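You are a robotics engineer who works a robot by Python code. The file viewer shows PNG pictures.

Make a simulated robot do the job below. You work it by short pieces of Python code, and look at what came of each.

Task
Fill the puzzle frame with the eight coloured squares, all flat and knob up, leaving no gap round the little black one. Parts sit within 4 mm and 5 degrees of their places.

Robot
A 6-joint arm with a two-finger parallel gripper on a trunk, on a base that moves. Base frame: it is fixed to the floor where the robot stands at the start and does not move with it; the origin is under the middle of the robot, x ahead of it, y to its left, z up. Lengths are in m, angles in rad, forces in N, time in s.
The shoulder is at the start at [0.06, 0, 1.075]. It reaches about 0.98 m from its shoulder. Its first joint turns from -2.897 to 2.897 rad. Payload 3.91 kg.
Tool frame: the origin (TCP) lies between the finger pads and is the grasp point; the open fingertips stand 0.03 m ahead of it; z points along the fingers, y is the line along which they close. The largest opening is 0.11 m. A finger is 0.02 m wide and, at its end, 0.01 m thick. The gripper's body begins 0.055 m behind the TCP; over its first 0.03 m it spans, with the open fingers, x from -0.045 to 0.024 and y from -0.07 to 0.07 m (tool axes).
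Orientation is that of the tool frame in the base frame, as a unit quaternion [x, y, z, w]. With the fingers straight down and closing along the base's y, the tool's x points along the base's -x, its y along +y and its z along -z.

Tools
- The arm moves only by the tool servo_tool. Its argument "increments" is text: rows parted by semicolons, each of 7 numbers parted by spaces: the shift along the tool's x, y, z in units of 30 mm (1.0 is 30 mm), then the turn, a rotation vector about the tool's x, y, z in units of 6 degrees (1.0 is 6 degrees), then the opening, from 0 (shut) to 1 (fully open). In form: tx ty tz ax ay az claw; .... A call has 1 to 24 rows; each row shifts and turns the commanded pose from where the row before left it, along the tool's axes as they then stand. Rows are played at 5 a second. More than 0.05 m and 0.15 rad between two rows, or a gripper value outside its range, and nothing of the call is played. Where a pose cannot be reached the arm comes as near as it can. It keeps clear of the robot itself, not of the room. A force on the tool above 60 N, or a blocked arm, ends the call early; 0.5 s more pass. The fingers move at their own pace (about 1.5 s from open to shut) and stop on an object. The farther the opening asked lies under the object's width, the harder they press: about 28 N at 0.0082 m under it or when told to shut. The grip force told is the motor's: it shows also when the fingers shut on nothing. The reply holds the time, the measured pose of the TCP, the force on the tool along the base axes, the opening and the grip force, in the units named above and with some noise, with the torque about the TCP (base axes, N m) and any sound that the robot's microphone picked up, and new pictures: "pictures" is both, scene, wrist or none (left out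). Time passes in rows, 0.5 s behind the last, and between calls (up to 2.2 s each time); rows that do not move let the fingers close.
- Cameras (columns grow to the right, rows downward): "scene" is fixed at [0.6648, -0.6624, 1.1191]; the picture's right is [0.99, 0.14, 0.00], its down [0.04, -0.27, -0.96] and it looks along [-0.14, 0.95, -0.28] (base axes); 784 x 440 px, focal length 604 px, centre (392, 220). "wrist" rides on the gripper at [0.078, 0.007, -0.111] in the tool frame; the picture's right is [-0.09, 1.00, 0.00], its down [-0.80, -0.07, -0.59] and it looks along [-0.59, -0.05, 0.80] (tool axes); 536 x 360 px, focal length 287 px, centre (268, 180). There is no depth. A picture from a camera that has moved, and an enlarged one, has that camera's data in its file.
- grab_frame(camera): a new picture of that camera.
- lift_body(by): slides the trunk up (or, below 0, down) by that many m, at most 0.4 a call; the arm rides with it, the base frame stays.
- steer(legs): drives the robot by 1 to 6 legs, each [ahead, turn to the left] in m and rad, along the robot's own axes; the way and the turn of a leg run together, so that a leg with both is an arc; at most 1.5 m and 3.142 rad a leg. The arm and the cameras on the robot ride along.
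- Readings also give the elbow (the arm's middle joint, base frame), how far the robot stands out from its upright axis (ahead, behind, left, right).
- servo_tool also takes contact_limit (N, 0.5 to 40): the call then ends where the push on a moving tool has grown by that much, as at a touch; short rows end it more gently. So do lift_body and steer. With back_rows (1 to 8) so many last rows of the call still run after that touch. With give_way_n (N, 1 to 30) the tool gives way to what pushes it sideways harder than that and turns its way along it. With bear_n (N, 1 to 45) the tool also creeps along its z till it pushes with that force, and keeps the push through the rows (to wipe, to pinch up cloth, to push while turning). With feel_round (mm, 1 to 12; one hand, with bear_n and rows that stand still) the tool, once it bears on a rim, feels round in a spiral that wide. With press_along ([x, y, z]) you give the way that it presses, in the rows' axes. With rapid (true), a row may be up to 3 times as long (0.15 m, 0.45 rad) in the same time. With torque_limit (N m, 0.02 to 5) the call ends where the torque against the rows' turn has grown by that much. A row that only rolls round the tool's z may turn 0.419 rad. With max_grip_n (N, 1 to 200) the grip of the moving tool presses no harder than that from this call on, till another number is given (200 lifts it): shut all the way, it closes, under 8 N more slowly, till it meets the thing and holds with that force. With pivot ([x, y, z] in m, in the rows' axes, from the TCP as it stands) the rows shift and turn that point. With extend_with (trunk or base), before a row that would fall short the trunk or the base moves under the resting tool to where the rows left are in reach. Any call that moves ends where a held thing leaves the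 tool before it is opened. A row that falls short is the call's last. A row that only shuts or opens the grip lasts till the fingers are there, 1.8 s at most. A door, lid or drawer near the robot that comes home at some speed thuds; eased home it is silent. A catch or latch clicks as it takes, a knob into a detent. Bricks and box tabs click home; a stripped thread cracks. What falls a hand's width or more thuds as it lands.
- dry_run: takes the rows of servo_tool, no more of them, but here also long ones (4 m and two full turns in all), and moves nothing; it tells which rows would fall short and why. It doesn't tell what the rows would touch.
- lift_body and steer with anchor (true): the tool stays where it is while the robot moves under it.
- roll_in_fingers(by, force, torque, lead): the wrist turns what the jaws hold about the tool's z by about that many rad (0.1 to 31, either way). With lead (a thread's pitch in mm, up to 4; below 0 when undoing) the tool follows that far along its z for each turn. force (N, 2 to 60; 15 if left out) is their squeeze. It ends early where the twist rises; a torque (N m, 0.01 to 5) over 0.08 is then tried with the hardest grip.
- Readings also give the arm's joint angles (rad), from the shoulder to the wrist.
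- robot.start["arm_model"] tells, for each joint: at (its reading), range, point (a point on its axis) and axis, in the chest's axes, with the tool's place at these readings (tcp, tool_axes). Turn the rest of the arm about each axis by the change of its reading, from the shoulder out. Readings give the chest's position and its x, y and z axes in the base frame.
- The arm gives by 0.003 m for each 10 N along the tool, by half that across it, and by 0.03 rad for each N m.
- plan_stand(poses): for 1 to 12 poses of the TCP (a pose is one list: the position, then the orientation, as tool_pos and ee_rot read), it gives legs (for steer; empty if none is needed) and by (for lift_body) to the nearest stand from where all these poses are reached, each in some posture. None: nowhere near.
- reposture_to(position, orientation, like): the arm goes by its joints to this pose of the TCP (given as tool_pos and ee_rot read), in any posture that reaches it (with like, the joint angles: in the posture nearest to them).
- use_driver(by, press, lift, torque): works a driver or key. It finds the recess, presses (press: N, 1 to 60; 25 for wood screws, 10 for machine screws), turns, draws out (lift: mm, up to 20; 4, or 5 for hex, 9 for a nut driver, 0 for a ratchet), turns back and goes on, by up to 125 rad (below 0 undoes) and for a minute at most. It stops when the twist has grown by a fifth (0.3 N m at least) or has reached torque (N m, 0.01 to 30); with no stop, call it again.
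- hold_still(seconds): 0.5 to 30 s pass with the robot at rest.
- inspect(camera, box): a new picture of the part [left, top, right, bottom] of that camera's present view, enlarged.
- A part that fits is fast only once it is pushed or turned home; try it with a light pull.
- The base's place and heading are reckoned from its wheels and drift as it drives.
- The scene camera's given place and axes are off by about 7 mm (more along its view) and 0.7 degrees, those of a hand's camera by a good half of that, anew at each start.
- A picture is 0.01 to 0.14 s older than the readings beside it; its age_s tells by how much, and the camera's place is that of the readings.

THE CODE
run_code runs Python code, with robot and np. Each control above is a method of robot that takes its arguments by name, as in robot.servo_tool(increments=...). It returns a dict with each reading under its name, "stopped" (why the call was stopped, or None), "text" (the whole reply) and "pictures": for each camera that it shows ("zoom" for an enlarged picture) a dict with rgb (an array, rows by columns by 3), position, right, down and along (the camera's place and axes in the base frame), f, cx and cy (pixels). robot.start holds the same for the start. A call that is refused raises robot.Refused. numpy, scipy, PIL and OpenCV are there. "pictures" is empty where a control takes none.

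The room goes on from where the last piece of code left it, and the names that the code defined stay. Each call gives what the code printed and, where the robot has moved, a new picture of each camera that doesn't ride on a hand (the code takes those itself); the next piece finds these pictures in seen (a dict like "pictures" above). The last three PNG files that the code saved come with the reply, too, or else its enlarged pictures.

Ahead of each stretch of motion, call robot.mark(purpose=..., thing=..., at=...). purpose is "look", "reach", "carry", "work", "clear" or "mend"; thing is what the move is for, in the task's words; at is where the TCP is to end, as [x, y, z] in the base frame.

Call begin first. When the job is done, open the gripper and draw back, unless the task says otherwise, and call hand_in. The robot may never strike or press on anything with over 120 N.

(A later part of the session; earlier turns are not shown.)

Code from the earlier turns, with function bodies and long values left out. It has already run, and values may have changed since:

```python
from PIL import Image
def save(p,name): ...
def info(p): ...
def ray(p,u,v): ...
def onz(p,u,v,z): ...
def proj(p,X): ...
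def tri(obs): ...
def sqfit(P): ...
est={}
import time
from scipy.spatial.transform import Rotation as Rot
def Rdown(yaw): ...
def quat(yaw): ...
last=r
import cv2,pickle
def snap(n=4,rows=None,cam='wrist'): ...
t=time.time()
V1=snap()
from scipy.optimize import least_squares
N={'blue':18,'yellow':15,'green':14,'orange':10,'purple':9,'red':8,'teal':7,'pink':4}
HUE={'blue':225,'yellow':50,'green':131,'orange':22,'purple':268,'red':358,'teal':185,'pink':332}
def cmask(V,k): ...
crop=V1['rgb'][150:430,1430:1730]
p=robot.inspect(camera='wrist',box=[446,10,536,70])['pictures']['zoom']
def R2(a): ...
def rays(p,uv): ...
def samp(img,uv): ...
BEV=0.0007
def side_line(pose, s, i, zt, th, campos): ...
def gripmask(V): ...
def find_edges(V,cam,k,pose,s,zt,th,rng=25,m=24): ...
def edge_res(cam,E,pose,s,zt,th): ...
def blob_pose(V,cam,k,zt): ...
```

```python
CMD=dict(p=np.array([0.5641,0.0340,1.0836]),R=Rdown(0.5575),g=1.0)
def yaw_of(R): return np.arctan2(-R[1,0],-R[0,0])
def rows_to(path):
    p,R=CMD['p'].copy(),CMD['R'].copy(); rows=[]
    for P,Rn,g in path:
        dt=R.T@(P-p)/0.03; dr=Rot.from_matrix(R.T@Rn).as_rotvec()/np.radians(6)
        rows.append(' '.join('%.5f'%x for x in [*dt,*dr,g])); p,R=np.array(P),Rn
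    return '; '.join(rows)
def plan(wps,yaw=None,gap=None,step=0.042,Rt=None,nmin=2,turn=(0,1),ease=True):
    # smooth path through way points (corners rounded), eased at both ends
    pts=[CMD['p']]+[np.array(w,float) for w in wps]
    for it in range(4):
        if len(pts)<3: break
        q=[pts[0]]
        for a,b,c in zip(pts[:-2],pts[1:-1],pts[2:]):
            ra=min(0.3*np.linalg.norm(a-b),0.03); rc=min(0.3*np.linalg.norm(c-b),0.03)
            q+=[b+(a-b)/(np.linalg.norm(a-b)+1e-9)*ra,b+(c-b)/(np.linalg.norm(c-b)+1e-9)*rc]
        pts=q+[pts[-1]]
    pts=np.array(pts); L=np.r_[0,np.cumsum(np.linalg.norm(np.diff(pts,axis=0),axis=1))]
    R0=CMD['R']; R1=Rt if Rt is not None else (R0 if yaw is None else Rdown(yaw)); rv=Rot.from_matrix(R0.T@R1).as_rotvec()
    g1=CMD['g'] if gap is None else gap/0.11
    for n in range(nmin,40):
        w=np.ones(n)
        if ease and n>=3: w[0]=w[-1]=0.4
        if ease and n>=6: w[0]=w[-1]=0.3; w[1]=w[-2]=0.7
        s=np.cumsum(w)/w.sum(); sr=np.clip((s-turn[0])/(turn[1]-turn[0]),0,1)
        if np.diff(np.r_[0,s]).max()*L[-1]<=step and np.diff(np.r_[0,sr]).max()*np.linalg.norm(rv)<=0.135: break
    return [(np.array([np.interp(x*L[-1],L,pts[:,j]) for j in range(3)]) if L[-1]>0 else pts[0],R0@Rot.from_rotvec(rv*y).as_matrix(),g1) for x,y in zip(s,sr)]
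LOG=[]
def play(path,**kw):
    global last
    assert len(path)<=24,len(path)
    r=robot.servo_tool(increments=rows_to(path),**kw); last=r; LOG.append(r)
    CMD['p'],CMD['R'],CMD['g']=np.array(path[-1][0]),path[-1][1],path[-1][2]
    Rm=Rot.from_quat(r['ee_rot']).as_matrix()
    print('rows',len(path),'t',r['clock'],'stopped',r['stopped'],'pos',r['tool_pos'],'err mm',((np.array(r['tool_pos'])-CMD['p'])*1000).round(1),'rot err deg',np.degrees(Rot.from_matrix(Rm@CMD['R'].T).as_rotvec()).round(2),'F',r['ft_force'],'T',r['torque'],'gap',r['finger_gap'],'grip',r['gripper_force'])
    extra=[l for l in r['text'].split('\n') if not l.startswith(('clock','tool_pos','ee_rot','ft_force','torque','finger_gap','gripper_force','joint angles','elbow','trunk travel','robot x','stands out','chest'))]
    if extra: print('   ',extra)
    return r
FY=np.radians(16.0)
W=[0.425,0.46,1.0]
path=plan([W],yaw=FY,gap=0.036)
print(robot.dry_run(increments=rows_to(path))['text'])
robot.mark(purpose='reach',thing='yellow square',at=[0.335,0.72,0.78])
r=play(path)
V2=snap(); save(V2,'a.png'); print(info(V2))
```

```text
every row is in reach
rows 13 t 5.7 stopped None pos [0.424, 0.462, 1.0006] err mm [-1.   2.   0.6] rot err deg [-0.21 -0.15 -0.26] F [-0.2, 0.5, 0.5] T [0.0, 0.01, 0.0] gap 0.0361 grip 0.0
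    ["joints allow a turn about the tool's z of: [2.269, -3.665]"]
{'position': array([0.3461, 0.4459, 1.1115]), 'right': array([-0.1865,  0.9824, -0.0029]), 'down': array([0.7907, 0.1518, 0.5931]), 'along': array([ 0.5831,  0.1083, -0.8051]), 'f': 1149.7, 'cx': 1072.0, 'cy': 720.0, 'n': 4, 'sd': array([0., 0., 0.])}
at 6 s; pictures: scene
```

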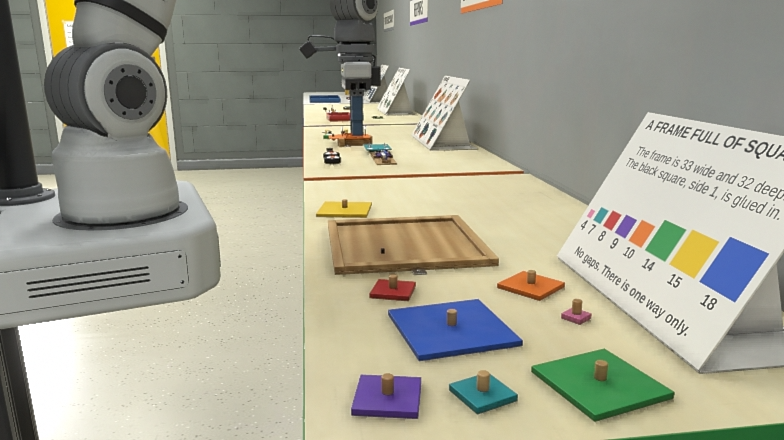

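View /workdir/runs/start0/a.png

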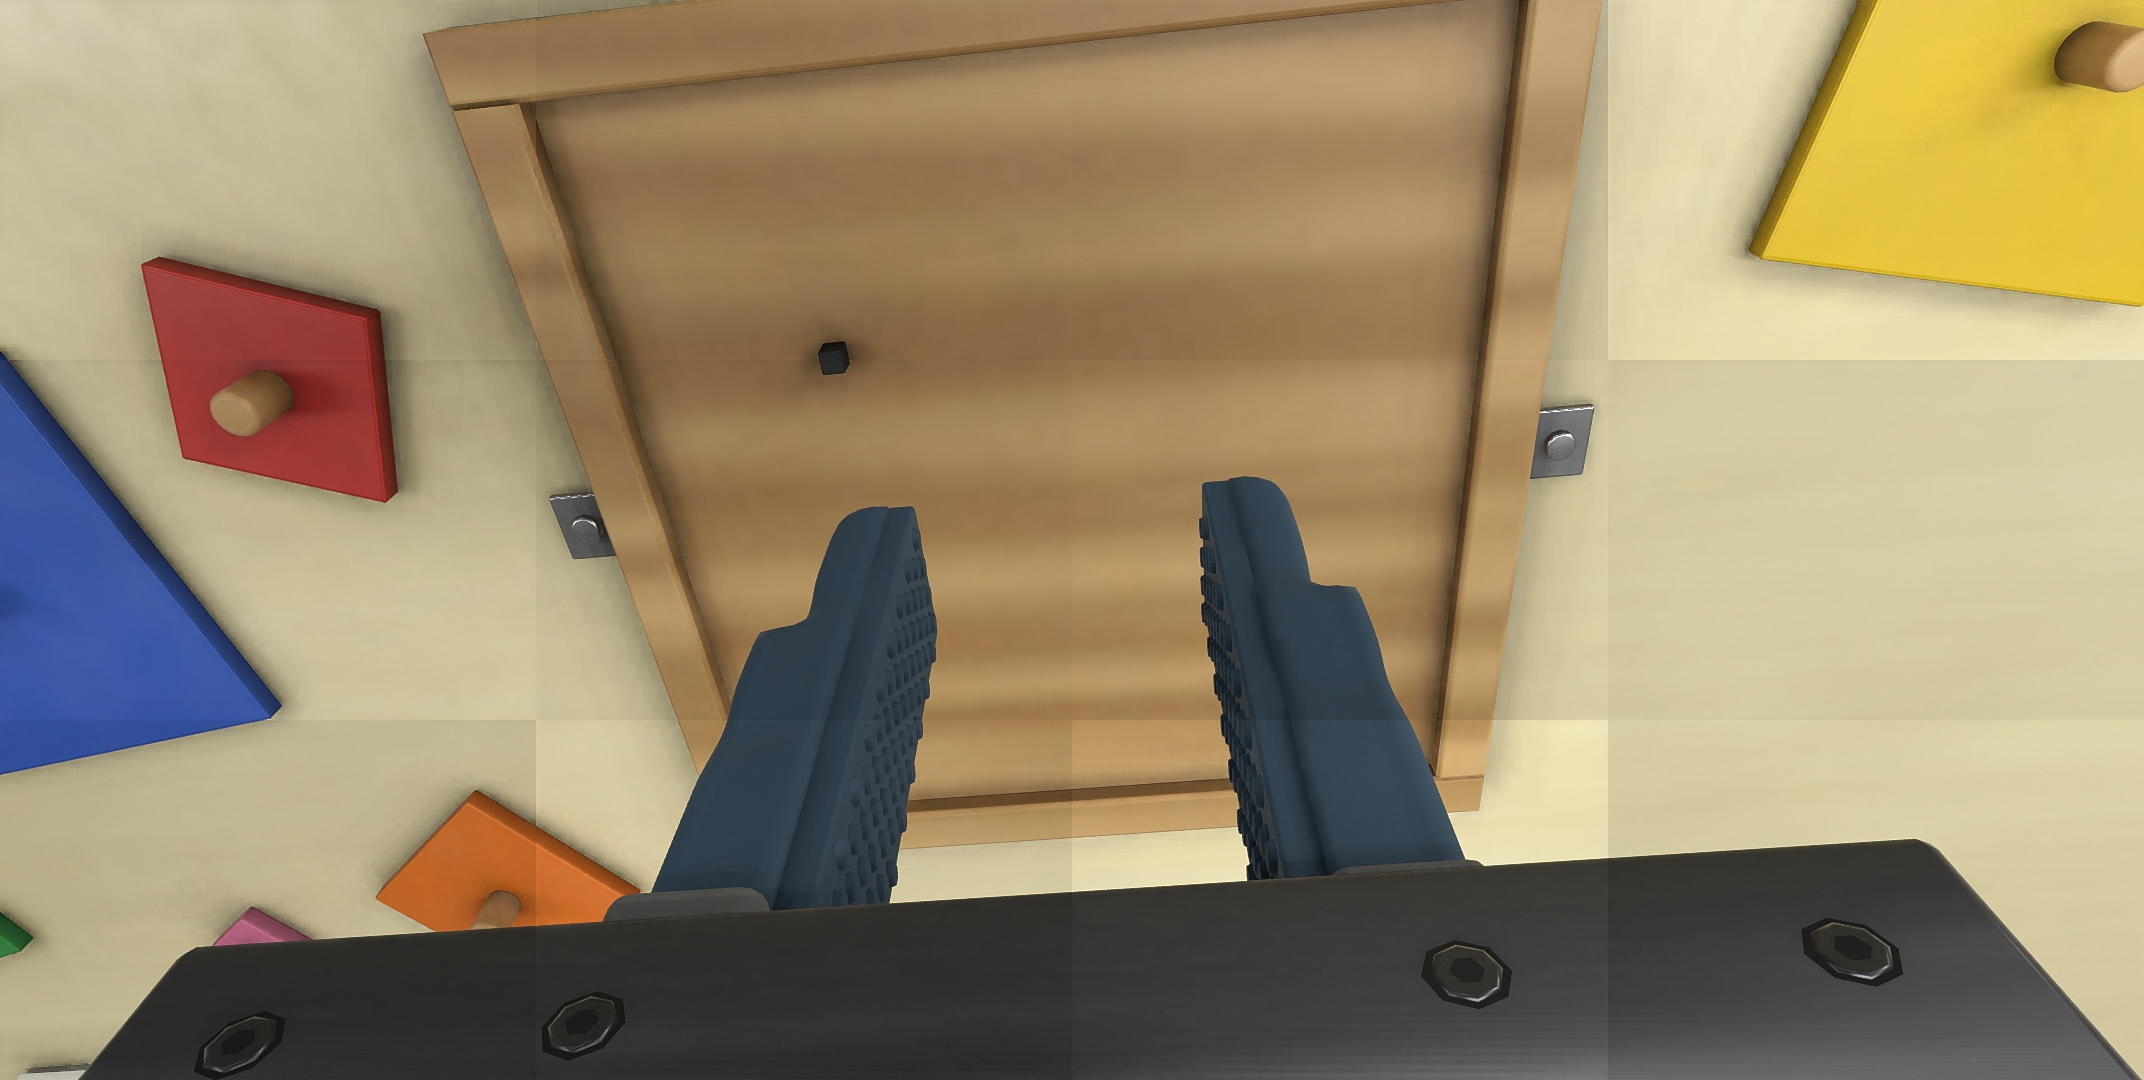

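```python
Rc0=np.array([[-0.0865,0.9962,0.0],[-0.8011,-0.0692,-0.5944],[-0.5921,-0.0518,0.8041]]).T
u_,_,vt_=np.linalg.svd(Rc0); Rc0=u_@vt_; tc0=np.array([0.078,0.007,-0.111])
def toolpose(V):
    Rc=np.array([V['right'],V['down'],V['along']]).T; u,_,vt=np.linalg.svd(Rc); Rt=(u@vt)@Rc0.T
    return V['position']-Rt@tc0,Rt
def mkcam(V,he,dv=np.zeros(6),pose=None):
    p,Rt=toolpose(V) if pose is None else pose
    p=p+dv[:3]; Rt=Rot.from_rotvec(dv[3:]).as_matrix()@Rt
    Rc=Rt@Rot.from_rotvec(he[3:]).as_matrix()@Rc0
    return dict(position=p+Rt@(tc0+he[:3]),right=Rc[:,0],down=Rc[:,1],along=Rc[:,2],f=V['f'],cx=V['cx'],cy=V['cy'],tp=p,tR=Rt)
for V in (V1,V2):
    p,R=toolpose(V); print(p,np.degrees(yaw_of(R)),R[:,2])
I3=(np.zeros(3),np.eye(3))
c=mkcam(V1,np.zeros(6),pose=I3)
for nm,uv in dict(Ln=(636,531),Lf=(678,650),Rn=(1495,460),Rf=(1478,590),ln=(913,507),lf=(937,630),rn=(1203,484)).items(): print(nm,onz(c,*uv,0.03))
print(tri([(V1,2010,402),(V2,833,364)]))
print(tri([(V1,1697,474),(V2,585,530)]))
print(tri([(V1,1596,313),(V2,231,413)]))
print(tri([(V1,1579,409),(V2,184,458)]),tri([(V1,1704,267),(V2,386,501)]))
```

```text
[0.5624 0.034  1.0842] 31.797530369979935 [ 0.0008 -0.0006 -1.    ]
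[0.423  0.46   1.0004] 15.708128116268227 [-0.0011 -0.0029 -1.    ]
Ln [ 0.0111 -0.0584  0.03  ]
Lf [-0.0082 -0.0582  0.03  ]
Rn [0.0115 0.0567 0.03  ]
Rf [-0.0081  0.0568  0.03  ]
ln [ 0.0114 -0.0202  0.03  ]
lf [-0.0081 -0.02    0.03  ]
rn [0.0114 0.0186 0.03  ]
(array([0.4772, 0.3957, 0.7659]), [np.float64(0.7), np.float64(0.7)])
(array([0.5544, 0.3155, 0.7581]), [np.float64(0.0), np.float64(0.0)])
(array([0.5214, 0.2218, 0.7804]), [np.float64(0.2), np.float64(0.2)])
(array([0.5378, 0.2219, 0.8035]), [np.float64(11.2), np.float64(11.2)]) (array([0.5144, 0.2574, 0.7844]), [np.float64(25.5), np.float64(25.5)])
at 6 s; pictures: none, as the robot has not moved
```

```python
class BA:
    def __init__(s):
        s.par={}; s.prior={}; s.obs=[]; s.views={}; s.extra=[]
    def add(s,name,val,sig,mean=None):
        s.par[name]=np.atleast_1d(np.array(val,float)); s.prior[name]=(s.par[name].copy() if mean is None else np.atleast_1d(np.array(mean,float)),np.ones(len(s.par[name]))*sig)
    def view(s,name,V,sp=0.0007,sr=0.002):
        s.views[name]=V; s.add('v_'+name,np.zeros(6),[sp]*3+[sr]*3)
    def cam(s,name,P=None):
        P=P or s.par; return mkcam(s.views[name],P['he'],P['v_'+name])
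    def size(s,k,P=None):
        P=P or s.par; return N[k]*P['unit'][0]-P['gap'][0]
    def ztop(s,lev,P=None):
        P=P or s.par; return P['ztab'][0]+P['th'][0]+(P['floor'][0] if lev else 0)
    def res(s,P,detail=False):
        cams={n:s.cam(n,P) for n in s.views}; out=[]
        for o in s.obs: out.append(o['fn'](P,cams.get(o.get('v')),o)/o.get('sig',0.6))
        if detail: return out
        return out
    def solve(s,free=None):
        names=[n for n in s.par if free is None or n in free]
        def unpack(x):
            P=dict(s.par); i=0
            for n in names:
                m=len(s.par[n]); P[n]=x[i:i+m]*s.prior[n][1]+s.prior[n][0]; i+=m
            return P
        x0=np.concatenate([(s.par[n]-s.prior[n][0])/s.prior[n][1] for n in names])
        def fun(x):
            r=np.concatenate(s.res(unpack(x))); r=np.sign(r)*np.sqrt(2*np.log1p(r*r/2)) if s.robust else r
            return np.r_[r,x]
        f=least_squares(fun,x0,method='lm',max_nfev=40*len(x0),xtol=1e-6,ftol=1e-6); s.par=unpack(f.x)
        sd=np.sqrt(np.diag(np.linalg.inv(f.jac.T@f.jac))); s.sd={}; i=0
        for n in names:
            m=len(s.par[n]); s.sd[n]=sd[i:i+m]*s.prior[n][1]; i+=m
    def report(s,names=None,obs=True):
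        for n in (names or s.par): print(n,(s.par[n]*1000).round(2),'+-',(s.sd.get(n,np.zeros(1))*1000).round(2))
        if obs:
            for o,r in zip(s.obs,s.res(s.par)):
                r=r*o.get('sig',0.6); print('  ',o.get('v'),o['name'],len(r),'med|r| %.2f'%np.median(np.abs(r)),[round(float(np.median(r[o['E'][:,0]==i])),2) for i in np.unique(o['E'][:,0])] if 'E' in o else r.round(1))
B=BA(); B.robust=True
B.add('he',np.zeros(6),[0.004]*3+[0.007]*3); B.add('ztab',0.753,0.02); B.add('th',0.008,0.002); B.add('unit',0.008,0.0003); B.add('gap',0.001,0.002); B.add('floor',0.006,0.003)
B.add('padoff',0.0005,0.001); B.add('tipz',0.03,0.001)
def f_piece(P,cam,o): return edge_res(cam,o['E'],P[o['name']],B.size(o['k'],P),B.ztop(o['lev'],P),P['th'][0])
def obs_piece(v,k,name=None,lev=0,rng=20,m=12,sides=None):
    name=name or k
    E=find_edges(B.views[v],B.cam(v),k,B.par[name],B.size(k),B.ztop(lev),B.par['th'][0],rng=rng,m=m)
    if sides is not None: E=E[np.isin(E[:,0],sides)]
    B.obs=[o for o in B.obs if not(o.get('v')==v and o['name']==name)]
    if len(E): B.obs.append(dict(v=v,name=name,k=k,lev=lev,E=E,fn=f_piece))
def f_tip(P,cam,o):
    c=mkcam(V1,P['he'],pose=I3)
    return np.concatenate([proj(c,[sx*0.0095,sy*(g/2+P['padoff'][0]),P['tipz'][0]])-uv for sx,sy,g,uv in o['pts']])
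B.obs.append(dict(name='tips',fn=f_tip,sig=3,pts=[(1,-1,.1101,(636,531)),(-1,-1,.1101,(678,650)),(1,1,.1101,(1495,460)),(-1,1,.1101,(1478,590)),(1,-1,.0361,(913,507)),(-1,-1,.0361,(937,630)),(1,1,.0361,(1203,484))]))
B.view('1',V1); B.view('2',V2)
for k in ['blue','green','orange','red','teal','pink']:
    B.add(k,blob_pose(V1,V1,k,0.761)[0],[0.05,0.05,0.5]); obs_piece('1',k)
B.add('purple',[0.560,-0.082,0.05],[0.05,0.05,0.5]); obs_piece('1','purple',rng=40)
for k in ['red','blue','orange']: obs_piece('2',k,rng=30)
c=onz(V2,1762,257,0.761); a=np.radians(4.5); B.add('yellow',[*(c[:2]+R2(a)@[-0.0595,0.0595]),a],[0.05,0.05,0.5]); obs_piece('2','yellow')
t=time.time();B.solve()
for o in list(B.obs):
    if 'k' in o: obs_piece(o['v'],o['k'],rng=8)
B.solve(); print(time.time()-t); B.report()
```

```text
7.5817954540252686
he [-3.21  0.65  3.88  0.67 -3.59  0.1 ] +- [0.57 0.34 1.35 1.59 1.59 2.14]
ztab [752.02] +- [1.69]
th [8.91] +- [0.16]
unit [8.] +- [0.02]
gap [1.26] +- [0.13]
floor [6.] +- [3.]
padoff [0.84] +- [0.32]
tipz [29.75] +- [0.97]
v_1 [-0.16 -0.06 -0.08  1.85  0.59 -0.14] +- [0.66 0.69 0.6  1.56 1.58 1.43]
v_2 [ 0.15  0.06  0.08 -2.21 -0.39  0.74] +- [0.66 0.69 0.6  1.6  1.56 1.42]
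blue [623.91 102.96 420.02] +- [0.95 0.71 2.25]
green [799.31 -17.26 542.59] +- [1.33 1.03 2.73]
orange [ 744.18  274.97 -618.34] +- [1.12 0.8  2.75]
red [524.95 225.35 -64.96] +- [0.8  0.61 2.63]
teal [666.02 -58.19 632.17] +- [1.13 0.97 3.57]
pink [ 799.35  162.86 -676.66] +- [1.24 0.86 8.39]
purple [562.18 -80.    49.89] +- [1.04 0.96 3.82]
yellow [338.11 712.77  73.78] +- [1.18 1.52 2.75]
   None tips 14 med|r| 0.40 [ 0.4 -1.7  0.2 -0.6  0.3  0.9 -1.1  0.4  0.3  0.2 -0.9  0.4  0.5  0.1]
   1 blue 48 med|r| 0.14 [-0.04, 0.19, -3.67, 0.03]
   1 green 36 med|r| 0.27 [0.3, 0.01, 0.21, -0.01]
   1 orange 48 med|r| 0.10 [0.02, 0.06, 0.04, 0.36]
   1 red 48 med|r| 0.18 [0.23, 0.13, 0.24, 0.12]
   1 teal 48 med|r| 0.21 [-0.26, 0.13, -3.03, 0.13]
   1 pink 40 med|r| 0.19 [-0.1, 0.11, -0.45, 0.08]
   1 purple 19 med|r| 0.07 [0.03, -0.03, -2.2]
   2 red 48 med|r| 0.09 [-0.09, -0.08, -0.03, -0.14]
   2 blue 21 med|r| 0.25 [-0.29, -0.2]
   2 orange 27 med|r| 0.19 [-0.12, -0.04, -0.28]
   2 yellow 18 med|r| 0.06 [0.03, 0.0]
at 6 s; pictures: none, as the robot has not moved
```

```python
ims=[]
for box in ([100,0,190,60],[330,0,420,60],[320,165,410,225],[170,65,260,125]):
    ims.append(robot.inspect(camera='wrist',box=box)['pictures']['zoom'])
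Image.fromarray(np.vstack([np.hstack([ims[0]['rgb'],ims[1]['rgb']]),np.hstack([ims[3]['rgb'],ims[2]['rgb']])])).resize((1608,1080),Image.BICUBIC).save('a.png')
for uv in [(1100,179),(700,207)]:
    print(V1['hsv'][uv[1]-5:uv[1]+8,uv[0]]*[360/256,1/255,1/255])
```

```text
[[ 46.4062   0.2275   0.5843]
 [ 45.       0.1686   0.5765]
 [ 39.375    0.0471   0.5059]
 [230.625    0.2157   0.3255]
 [229.2188   0.3333   0.3882]
 [227.8125   0.3647   0.4196]
 [227.8125   0.3804   0.4549]
 [225.       0.498    0.4863]
 [225.       0.6157   0.549 ]
 [225.       0.5686   0.702 ]
 [223.5938   0.6784   0.6314]
 [223.5938   0.6353   0.6745]
 [225.       0.6118   0.6784]]
[[ 49.2188   0.2431   0.549 ]
 [ 47.8125   0.2471   0.5412]
 [ 47.8125   0.2392   0.5373]
 [ 47.8125   0.2275   0.5216]
 [ 60.4688   0.149    0.5333]
 [108.2812   0.1804   0.3255]
 [153.2812   0.2706   0.3176]
 [163.125    0.3098   0.3529]
 [167.3438   0.3529   0.3765]
 [172.9688   0.4824   0.3725]
 [178.5938   0.4941   0.4902]
 [181.4062   0.5176   0.5686]
 [182.8125   0.6392   0.4902]]
at 6 s; pictures: a.png
```

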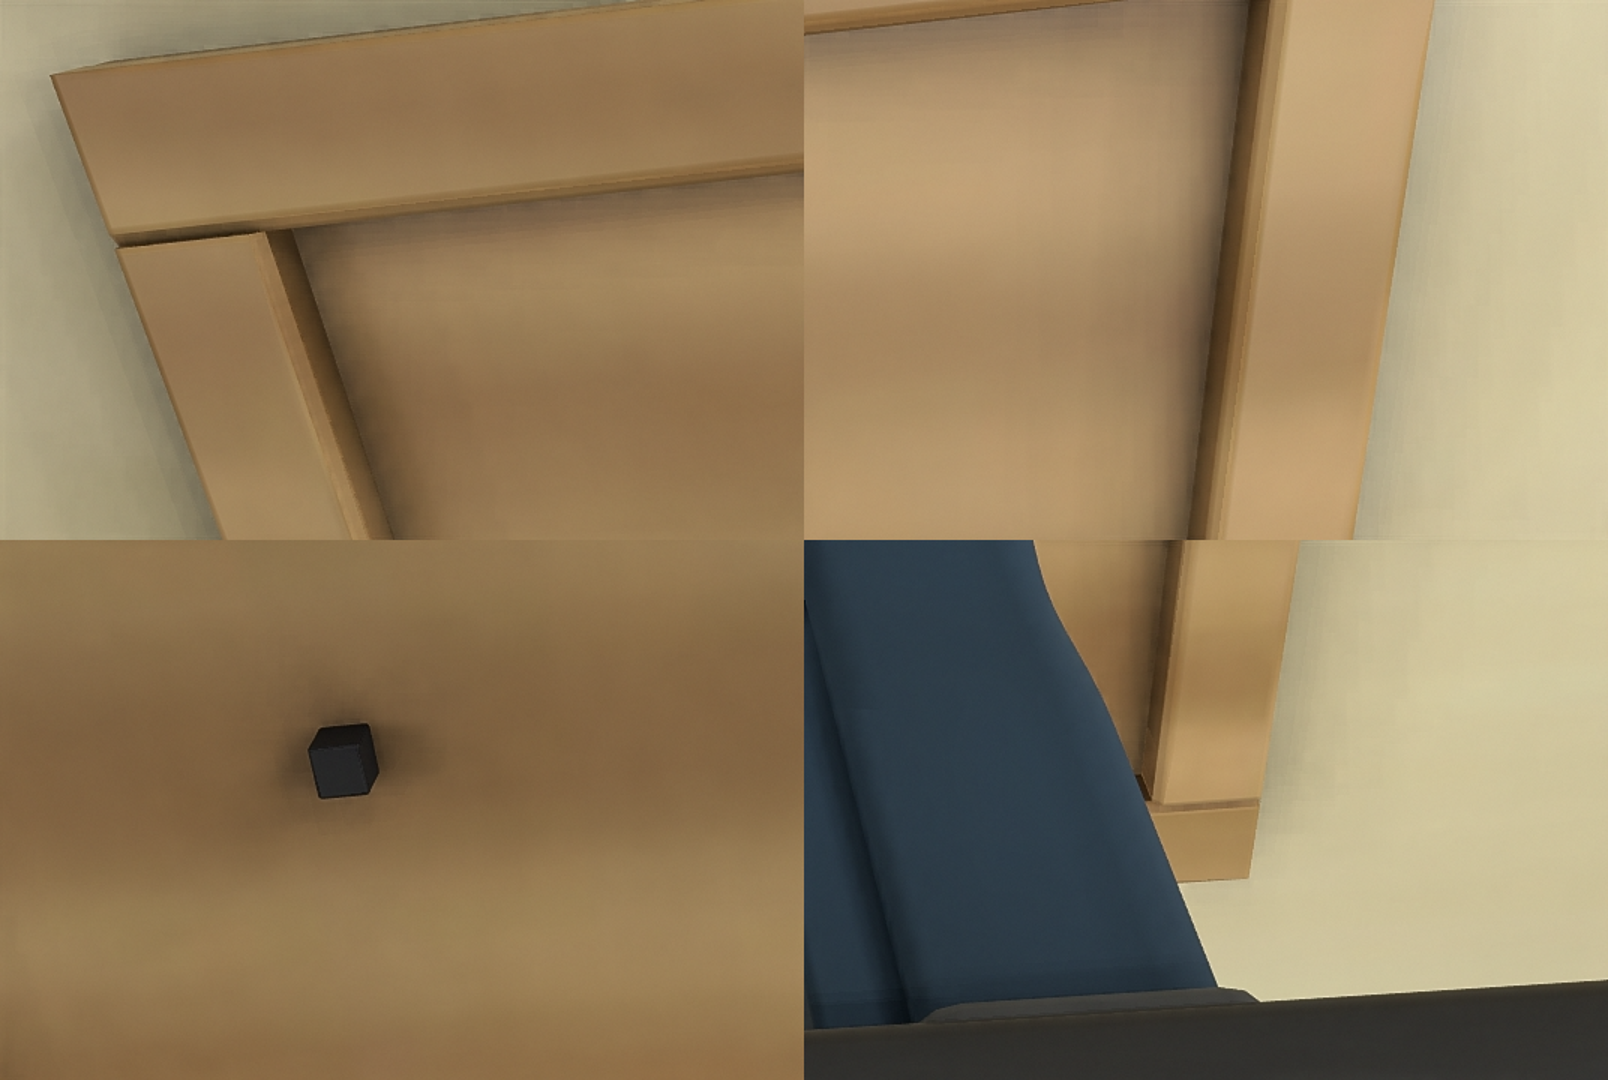

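View /workdir/runs/start0/a.png

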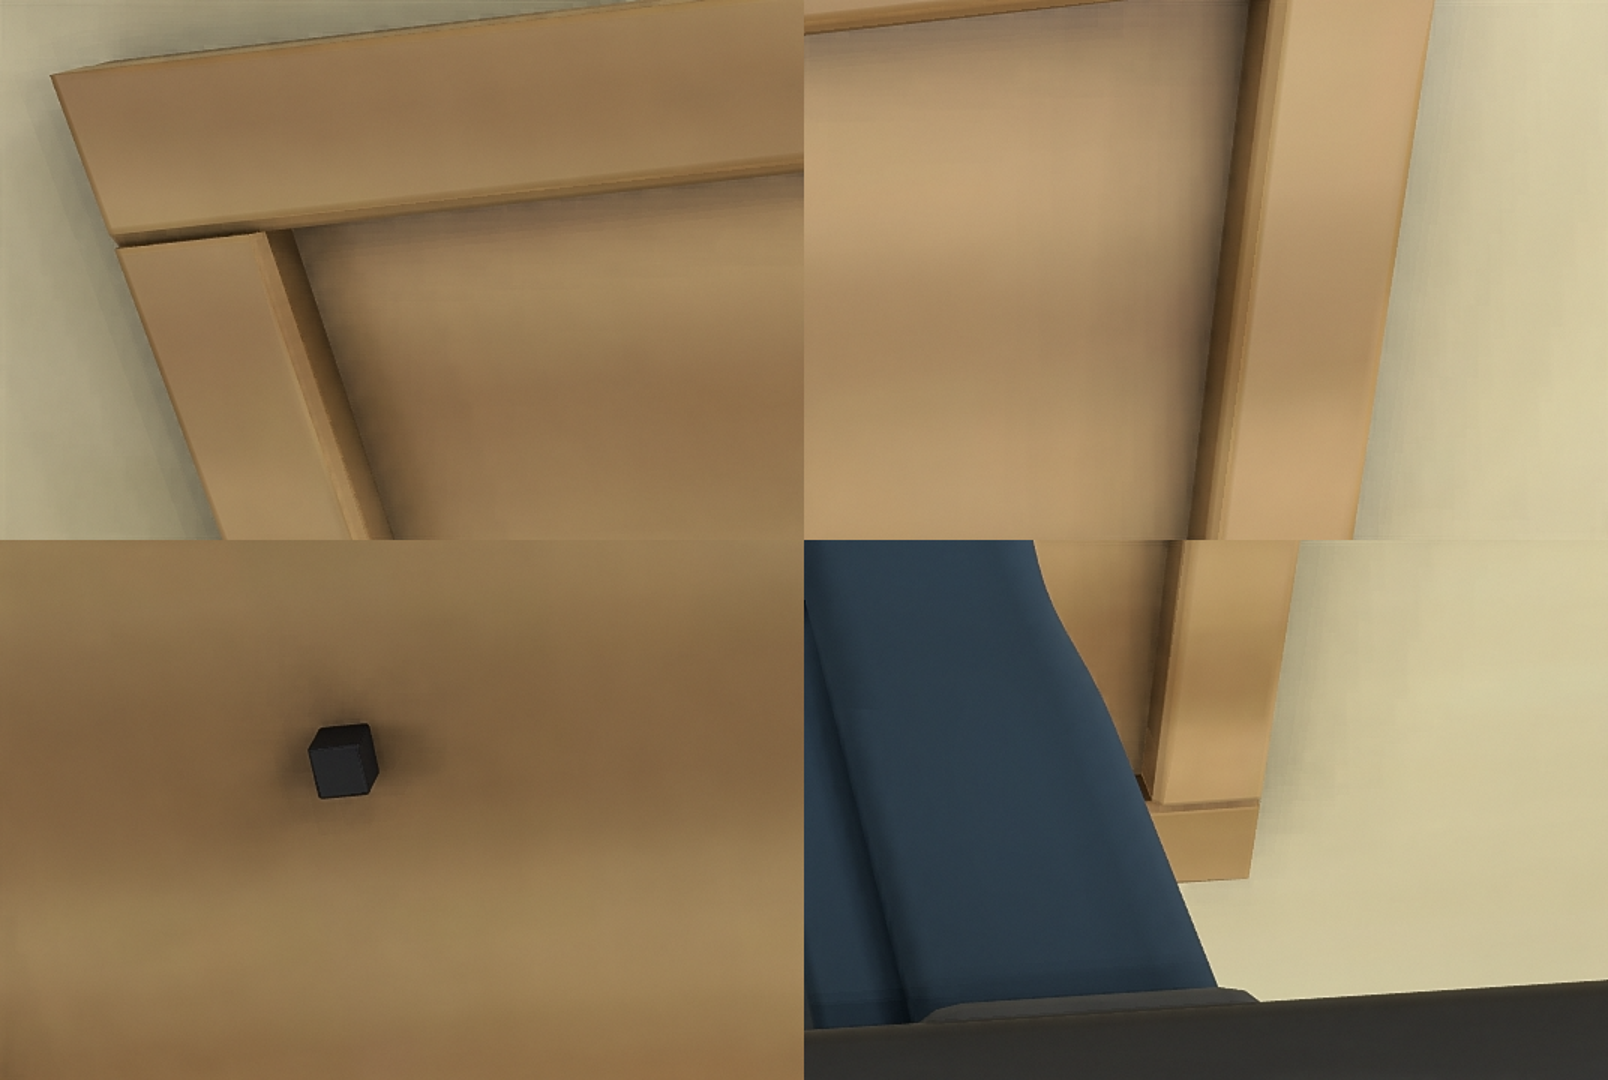

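```python
def cmask(V,k):
    if 'hsv' not in V: V['hsv']=cv2.cvtColor(V['rgb'],cv2.COLOR_RGB2HSV_FULL)
    h=V['hsv'][...,0]*(360/256.);s=V['hsv'][...,1]/255.;v=V['hsv'][...,2]/255.
    if k=='black': return (v<0.24)&(s<0.45)
    lo,hi,smin={'blue':(216,240,0.2),'teal':(150,196,0.22),'green':(95,148,0.25),'purple':(246,300,0.2),'red':(349,374,0.42),'pink':(318,352,0.25),'orange':(12,29,0.64),'yellow':(42,58,0.6)}[k]
    return ((h-lo)%360<hi-lo)&(s>smin)&(v>0.12)
B.add('frame',[0.515,0.465,np.radians(15.7)],[0.05,0.05,0.5]); B.add('fin',[0.1285,0.1325],0.01); B.add('rimw',0.018,0.005); B.add('rimh',0.010,0.004)
def frame_line(P,kind,i,campos):
    a=P['frame'][2]+i*np.pi/2; n=np.array([np.cos(a),np.sin(a),0]); t=np.array([-n[1],n[0],0]); c=np.array([*P['frame'][:2],0.])
    h=P['fin'][i%2]; hl=P['fin'][1-i%2]; zf=P['ztab'][0]+P['floor'][0]; d=(campos-c)@n
    if kind=='in':
        X=c+n*h; X[2]=zf if d<h else zf+P['rimh'][0]-0.002
        return X,t,-n,hl,abs(d-h)>0.004
    X=c+n*(h+P['rimw'][0]); X[2]=zf+P['rimh'][0]
    return X,t,n,hl+0.012,d<h
def allmask(V):
    if 'am' not in V:
        m=np.zeros(V['rgb'].shape[:2],bool)
        for k in N: m|=cv2.morphologyEx(cmask(V,k).astype(np.uint8),cv2.MORPH_OPEN,np.ones((13,13),np.uint8))>0
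        V['am']=(cv2.dilate(m.astype(np.uint8),np.ones((17,17),np.uint8))>0)|gripmask(V)
    return V['am']
def f_frame(P,cam,o):
    E=o['E']; res=np.zeros(len(E)); D=rays(cam,E[:,1:]); c=cam['position']
    for i in np.unique(E[:,0]).astype(int):
        w=E[:,0]==i; X,t,n,hl,ok=frame_line(P,o['kind'],i,c)
        m=np.cross(X-c,t); m/=np.linalg.norm(m); m*=np.sign(m@n)
        res[w]=D[w]@m*cam['f']
    return res
def obs_frame(v,rng=8,m=20,kinds=('in','out'),skip=()):
    V=B.views[v];cam=B.cam(v);G=allmask(V);H,W=G.shape
    if 'f32' not in V: V['f32']=V['rgb'].astype(np.float32)
    for kind in kinds:
        E=[]
        for i in range(4):
            if (kind,i) in skip: continue
            X0,t,n,hl,ok=frame_line(B.par,kind,i,cam['position'])
            if not ok: continue
            for l in np.linspace(-1,1,m)*(hl-0.008):
                X=X0+t*l
                if (X-cam['position'])@cam['along']<0.03: continue
                u0=proj(cam,X); tt=proj(cam,X+t*1e-3)-u0; tt/=np.linalg.norm(tt); nn=np.array([tt[1],-tt[0]])
                if nn@(proj(cam,X+n*1e-3)-u0)<0: nn=-nn
                if not(10<u0[0]<W-10 and 10<u0[1]<H-10) or G[int(u0[1]),int(u0[0])]: continue
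                d=np.arange(-rng-2,rng+2,0.25); uv=u0+d[:,None]*nn
                col=np.mean([samp(V['f32'],(uv+tt*o)[None])[0] for o in range(-6,7)],0)[:,2]
                g=col[8:]-col[:-8]; j=np.argmax(g)
                if g[j]<7 or j<2 or j>len(g)-3: continue
                w=np.clip(g[max(j-6,0):j+7]-g[j]*0.5,0,None); de=(w@d[4:-4][max(j-6,0):j+7])/w.sum()
                E.append((i,*(u0+de*nn)))
        B.obs=[o for o in B.obs if not(o.get('v')==v and o['name']=='frame_'+kind)]
        if E: B.obs.append(dict(v=v,name='frame_'+kind,kind=kind,E=np.array(E),fn=f_frame,sig=0.8))
def draw(v,name='a.png',scale=0.75):
    im=B.views[v]['rgb'].copy()
    for o in B.obs:
        if o.get('v')==v and 'E' in o:
            r=o['fn'](B.par,B.cam(v),o)
            for e,x in zip(o['E'],r): cv2.circle(im,(int(e[1]),int(e[2])),4,(0,255,0) if abs(x)<1 else (255,0,255),1)
    Image.fromarray(cv2.resize(im,None,fx=scale,fy=scale,interpolation=cv2.INTER_AREA)).save(name)
c2=B.cam('2'); zf=0.758
A=onz(c2,537,118,zf); Cc=onz(c2,1431,765,zf); Bb=onz(c2,1519,2,zf); A2=onz(c2,725,712,zf)
print(A,Cc,np.degrees(np.arctan2(*(Cc-Bb)[[1,0]])),np.degrees(np.arctan2(*(A2-A)[[1,0]])))
a=np.arctan2(*(Cc-Bb+A2-A)[[1,0]]); print(R2(-a)@(Cc-A)[:2], R2(-a)@(onz(c2,833,364,0.767)-A)[:2])
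B.par['frame']=np.array([*((A+Cc)/2)[:2],a])
for it in range(2):
    for v in '12': obs_frame(v,rng=[9,4][it])
    for o in list(B.obs):
        if 'k' in o: obs_piece(o['v'],o['k'],rng=8)
    B.solve()
B.report(); draw('2')
```

```text
[0.4311 0.3124 0.758 ] [0.5992 0.6356 0.758 ] 16.268572497894674 15.116568916079922
[0.2496 0.2654] [0.071  0.0686]
he [-3.37  0.58  3.74  0.17 -2.21  0.11] +- [0.57 0.34 1.35 1.55 1.51 2.13]
ztab [751.45] +- [1.64]
th [8.71] +- [0.15]
unit [8.] +- [0.02]
gap [1.07] +- [0.1]
floor [6.39] +- [0.38]
padoff [0.85] +- [0.32]
tipz [29.76] +- [0.97]
v_1 [-0.12 -0.13 -0.46  1.28  0.05  0.74] +- [0.66 0.69 0.57 1.48 1.53 1.38]
v_2 [ 0.11  0.12  0.46 -1.47  0.11 -0.2 ] +- [0.66 0.69 0.57 1.5  1.52 1.38]
blue [623.48 102.63 420.65] +- [0.91 0.69 2.15]
green [799.21 -17.32 544.98] +- [1.27 1.   2.54]
orange [ 743.78  274.75 -617.78] +- [1.05 0.79 2.73]
red [524.57 225.06 -64.56] +- [0.77 0.59 2.55]
teal [665.85 -58.62 633.35] +- [1.1  0.94 3.13]
pink [ 798.91  162.81 -673.87] +- [1.17 0.85 7.45]
purple [562.02 -79.5   50.02] +- [1.02 0.93 3.74]
yellow [337.99 713.96  72.46] +- [1.17 1.4  2.73]
frame [512.38 473.25 282.13] +- [0.88 0.84 2.05]
fin [127.96 131.99] +- [0.36 0.37]
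rimw [18.04] +- [0.21]
rimh [9.01] +- [0.41]
   None tips 14 med|r| 0.44 [ 0.5 -1.6  0.1 -0.4  0.2  0.8 -1.1  0.3  0.3  0.3 -0.9  0.4  0.6  0.1]
   1 frame_in 16 med|r| 0.26 [-0.29, -0.89, -0.15, 0.11]
   2 frame_in 54 med|r| 0.07 [0.12, -0.03, -0.02, 0.13]
   2 frame_out 45 med|r| 0.11 [-0.05, -0.14, 0.01]
   1 blue 48 med|r| 0.08 [0.3, 0.04, 0.02, -0.02]
   1 green 36 med|r| 0.15 [0.23, 0.01, 0.15, 0.04]
   1 orange 48 med|r| 0.13 [-0.14, -0.08, -0.04, 0.34]
   1 red 48 med|r| 0.07 [0.05, 0.03, 0.06, 0.04]
   1 teal 48 med|r| 0.05 [0.07, 0.03, 0.06, 0.03]
   1 pink 40 med|r| 0.12 [0.03, 0.08, -0.05, 0.04]
   1 purple 19 med|r| 0.04 [0.0, -0.0, -0.05]
   2 red 48 med|r| 0.07 [-0.06, -0.06, -0.04, -0.09]
   2 blue 21 med|r| 0.28 [-0.44, -0.15]
   2 orange 27 med|r| 0.25 [-0.14, -0.15, -0.46]
   2 yellow 18 med|r| 0.06 [0.03, 0.03]
at 6 s; pictures: a.png
```

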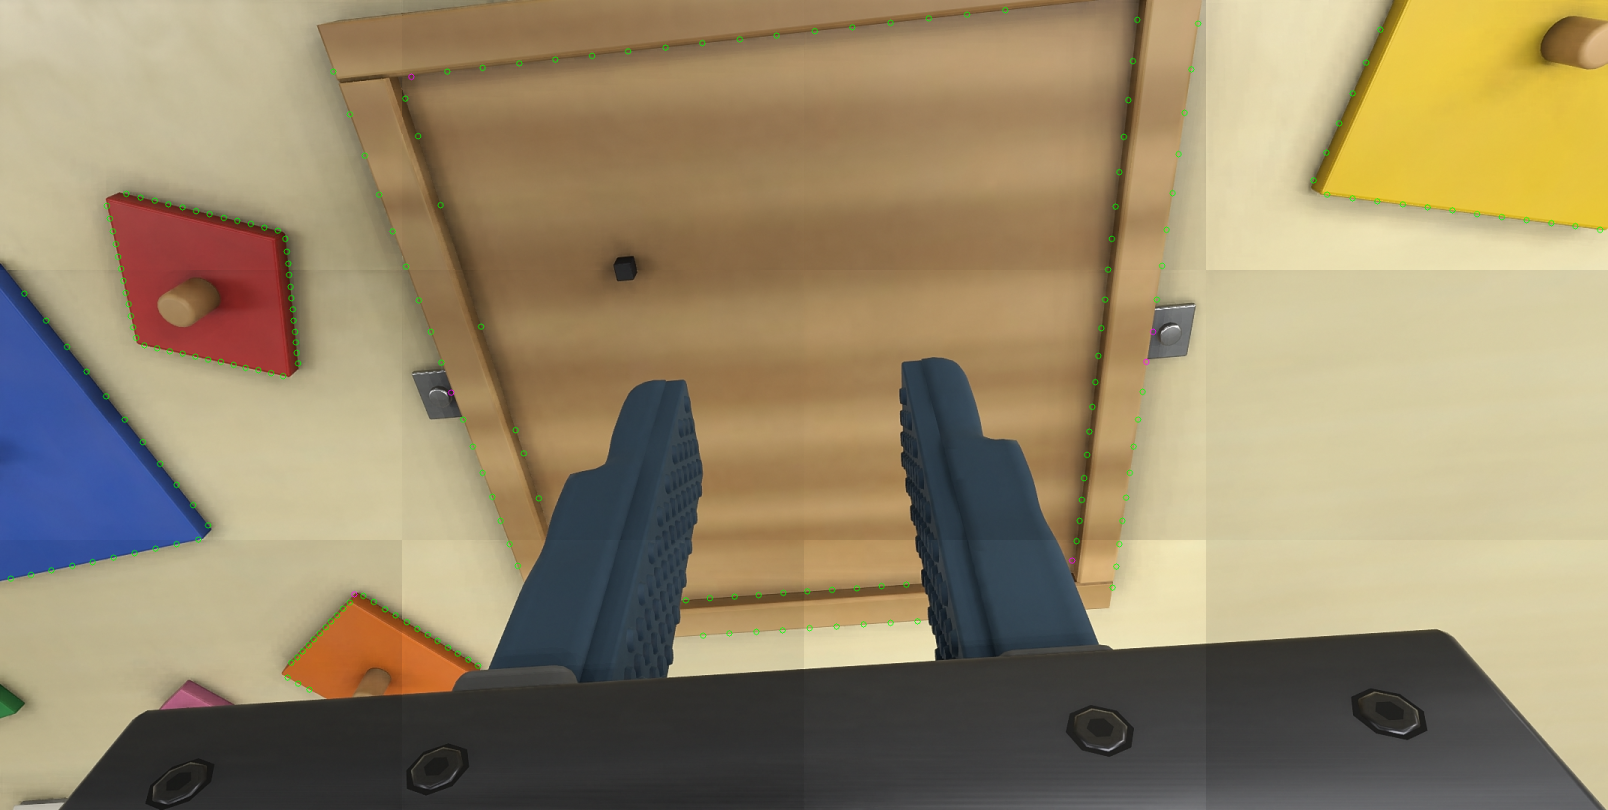

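```python
fr=B.par['frame']; print('black in frame (mm from near right corner)',(R2(-fr[2])@(onz(B.cam('2'),832.5,364,B.ztop(1))[:2]-fr[:2])+[0.128,0.132])*1000)
y=B.par['yellow']
H=[*(y[:2]-0.012*np.array([np.cos(y[2]),np.sin(y[2])])),0.85]
path=plan([H],yaw=y[2])
r=play(path)
V3=snap(); save(V3,'a.png'); p,R=toolpose(V3); print(p,np.degrees(yaw_of(R)),R[:,2],CMD['p'],np.degrees(y[2]))
B.view('3',V3); obs_piece('3','yellow',rng=30,m=20); B.solve(free=['v_3']); obs_piece('3','yellow',rng=8,m=20); obs_frame('3',rng=10); B.solve(); obs_frame('3',rng=4); B.solve(); B.report(); draw('3')
```

```text
black in frame (mm from near right corner) [76.3608 68.2438]
rows 10 t 8.2 stopped None pos [0.3251, 0.713, 0.8492] err mm [-0.9 -0.1 -0.8] rot err deg [-0.01  0.23  0.21] F [-0.8, -0.4, -0.7] T [-0.03, 0.0, 0.01] gap 0.0361 grip 0.1
    ["joints allow a turn about the tool's z of: [1.571, -4.189]"]
[0.3232 0.7128 0.8498] 4.195449762516687 [-0.0035 -0.0004 -1.    ] [0.326  0.7131 0.85  ] 4.151720496173573
he [-3.43  0.59  3.65  0.71 -1.55 -0.77] +- [0.56 0.3  1.35 1.32 1.27 1.64]
ztab [751.15] +- [1.42]
th [8.74] +- [0.14]
unit [8.] +- [0.01]
gap [1.07] +- [0.1]
floor [6.22] +- [0.34]
padoff [0.86] +- [0.32]
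tipz [29.76] +- [0.97]
v_1 [ 0.   -0.22 -0.5   1.77 -0.37  1.06] +- [0.64 0.65 0.5  1.35 1.39 1.21]
v_2 [-0.31  0.15  0.24 -1.3  -0.33  0.06] +- [0.43 0.47 0.48 1.39 1.34 1.19]
blue [623.63 102.58 421.91] +- [0.84 0.67 1.6 ]
green [799.65 -17.22 546.32] +- [1.06 0.9  2.09]
orange [ 743.77  274.94 -616.46] +- [0.85 0.65 2.32]
red [524.51 224.96 -63.29] +- [0.74 0.54 2.09]
teal [666.24 -58.72 634.61] +- [0.98 0.86 2.79]
pink [ 799.1   163.02 -672.37] +- [0.95 0.76 7.31]
purple [562.37 -79.74  51.26] +- [0.96 0.85 3.46]
yellow [337.21 713.77  74.16] +- [0.77 0.63 1.62]
frame [512.05 473.27 283.25] +- [0.69 0.49 1.47]
fin [128.05 132.09] +- [0.23 0.25]
rimw [18.07] +- [0.2]
rimh [8.99] +- [0.41]
v_3 [ 0.3   0.06  0.27 -0.49  1.12 -0.24] +- [0.59 0.61 0.45 1.68 1.41 1.31]
   None tips 14 med|r| 0.61 [ 0.5 -2.1  0.1 -0.8  0.2  1.3 -1.2  0.8  0.3  0.1 -1.   0.3  0.7  0.2]
   1 frame_in 16 med|r| 0.24 [-0.26, -0.93, -0.16, 0.37]
   2 frame_in 54 med|r| 0.07 [0.13, -0.02, -0.02, 0.12]
   2 frame_out 45 med|r| 0.11 [-0.04, -0.17, 0.06]
   1 blue 48 med|r| 0.08 [0.3, 0.06, 0.03, -0.04]
   1 green 36 med|r| 0.16 [0.23, 0.02, 0.16, 0.08]
   1 orange 48 med|r| 0.13 [-0.13, -0.1, -0.05, 0.32]
   1 red 48 med|r| 0.06 [0.05, -0.01, 0.06, 0.03]
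   1 teal 48 med|r| 0.06 [0.08, 0.04, 0.07, 0.04]
   1 pink 40 med|r| 0.11 [0.03, 0.06, -0.05, 0.03]
   1 purple 19 med|r| 0.03 [0.0, 0.0, -0.02]
   2 red 48 med|r| 0.07 [-0.08, -0.03, -0.04, -0.1]
   2 blue 21 med|r| 0.32 [-0.44, -0.2]
   2 orange 27 med|r| 0.22 [-0.16, -0.11, -0.47]
   2 yellow 18 med|r| 0.04 [0.01, -0.02]
   3 yellow 62 med|r| 0.13 [0.1, 0.0, 0.07, 0.02]
   3 frame_in 5 med|r| 0.21 [-0.19, -0.07]
at 8 s; pictures: scene, a.png
```

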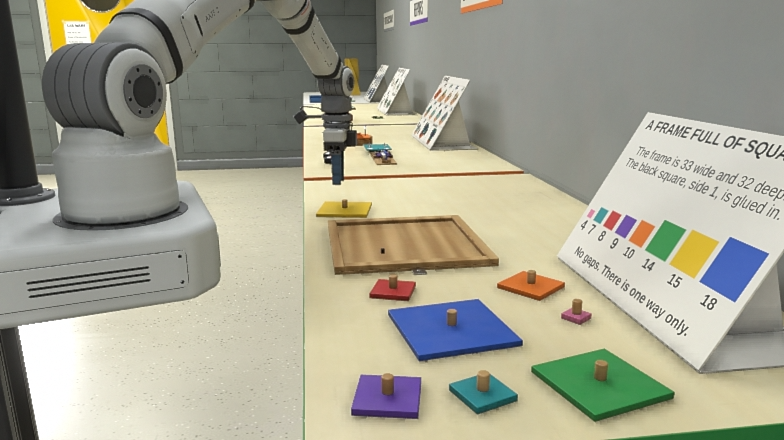

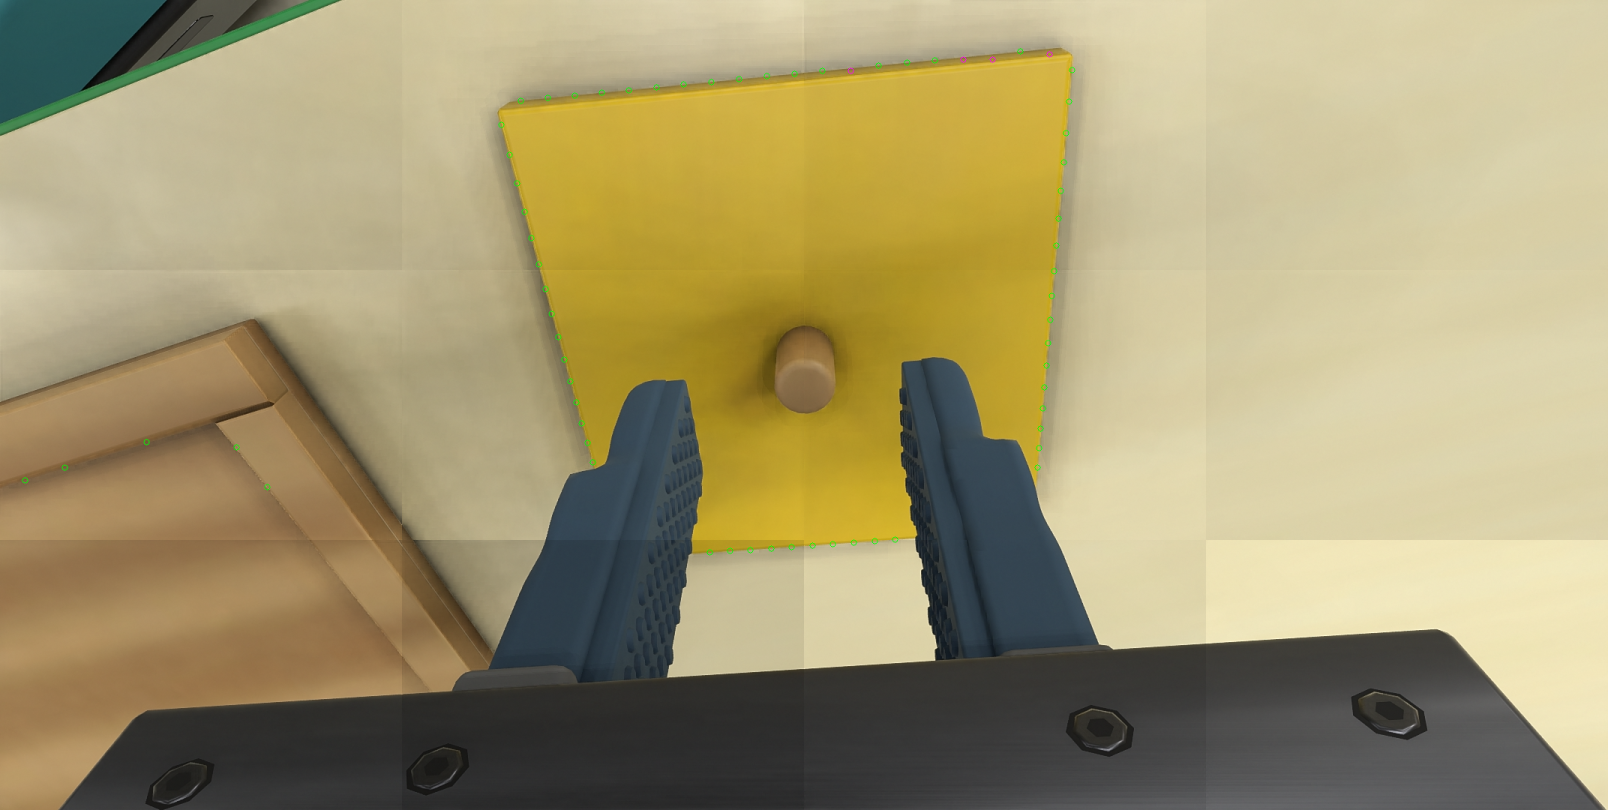

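```python
CMD['p']=CMD['p']+[-0.0024,0,0.0003]
y=B.par['yellow']; ZG=B.ztop(0)+0.0335
robot.mark(purpose='reach',thing='yellow square',at=[float(y[0]),float(y[1]),float(ZG)])
path=plan([[y[0],y[1],ZG+0.028],[y[0],y[1],ZG]],yaw=y[2],step=0.016)
path+=[path[-1],(path[-1][0],path[-1][1],0.0)]
r=play(path)
V4=snap(); save(V4,'a.png'); p,R=toolpose(V4); print(p,np.degrees(yaw_of(R)),R[:,2],CMD['p'],np.degrees(y[2]))
B.view('4',V4); B.add('yellow_g',y,[0.002,0.002,0.02]); obs_piece('4','yellow',name='yellow_g',rng=25,m=20); B.solve(free=['v_4','yellow_g']); obs_piece('4','yellow',name='yellow_g',rng=8,m=20); B.solve(); B.report(['he','ztab','v_3','v_4','yellow','yellow_g'],obs=False); draw('4')
```

```text
rows 7 t 10.3 stopped None pos [0.3395, 0.7161, 0.792] err mm [ 2.3  2.3 -1.4] rot err deg [0.11 0.23 0.11] F [-0.2, -0.1, -0.3] T [-0.02, 0.0, -0.01] gap 0.0128 grip 27.6
    ['mean force: [-0.02, 0.17, 0.0]', "joints allow a turn about the tool's z of: [1.745, -4.189]"]
[0.3408 0.7158 0.7926] 4.075508376698838 [-0.0036  0.0014 -1.    ] [0.3372 0.7138 0.7934] 4.249215581497108
he [-3.17  0.45  3.39 -0.16 -2.15 -0.89] +- [0.55 0.28 1.34 1.19 1.11 1.63]
ztab [751.24] +- [1.38]
v_3 [ 0.27  0.11  0.1  -0.85  1.64 -0.16] +- [0.59 0.6  0.37 1.66 1.34 1.31]
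v_4 [-0.25 -0.23  0.39  1.99 -1.38  0.01] +- [0.66 0.66 0.4  1.49 1.27 1.99]
yellow [337.03 713.84  74.3 ] +- [0.77 0.62 1.61]
yellow_g [339.29 715.65  73.03] +- [0.81 0.68 2.6 ]
at 10 s; pictures: scene, a.png
```

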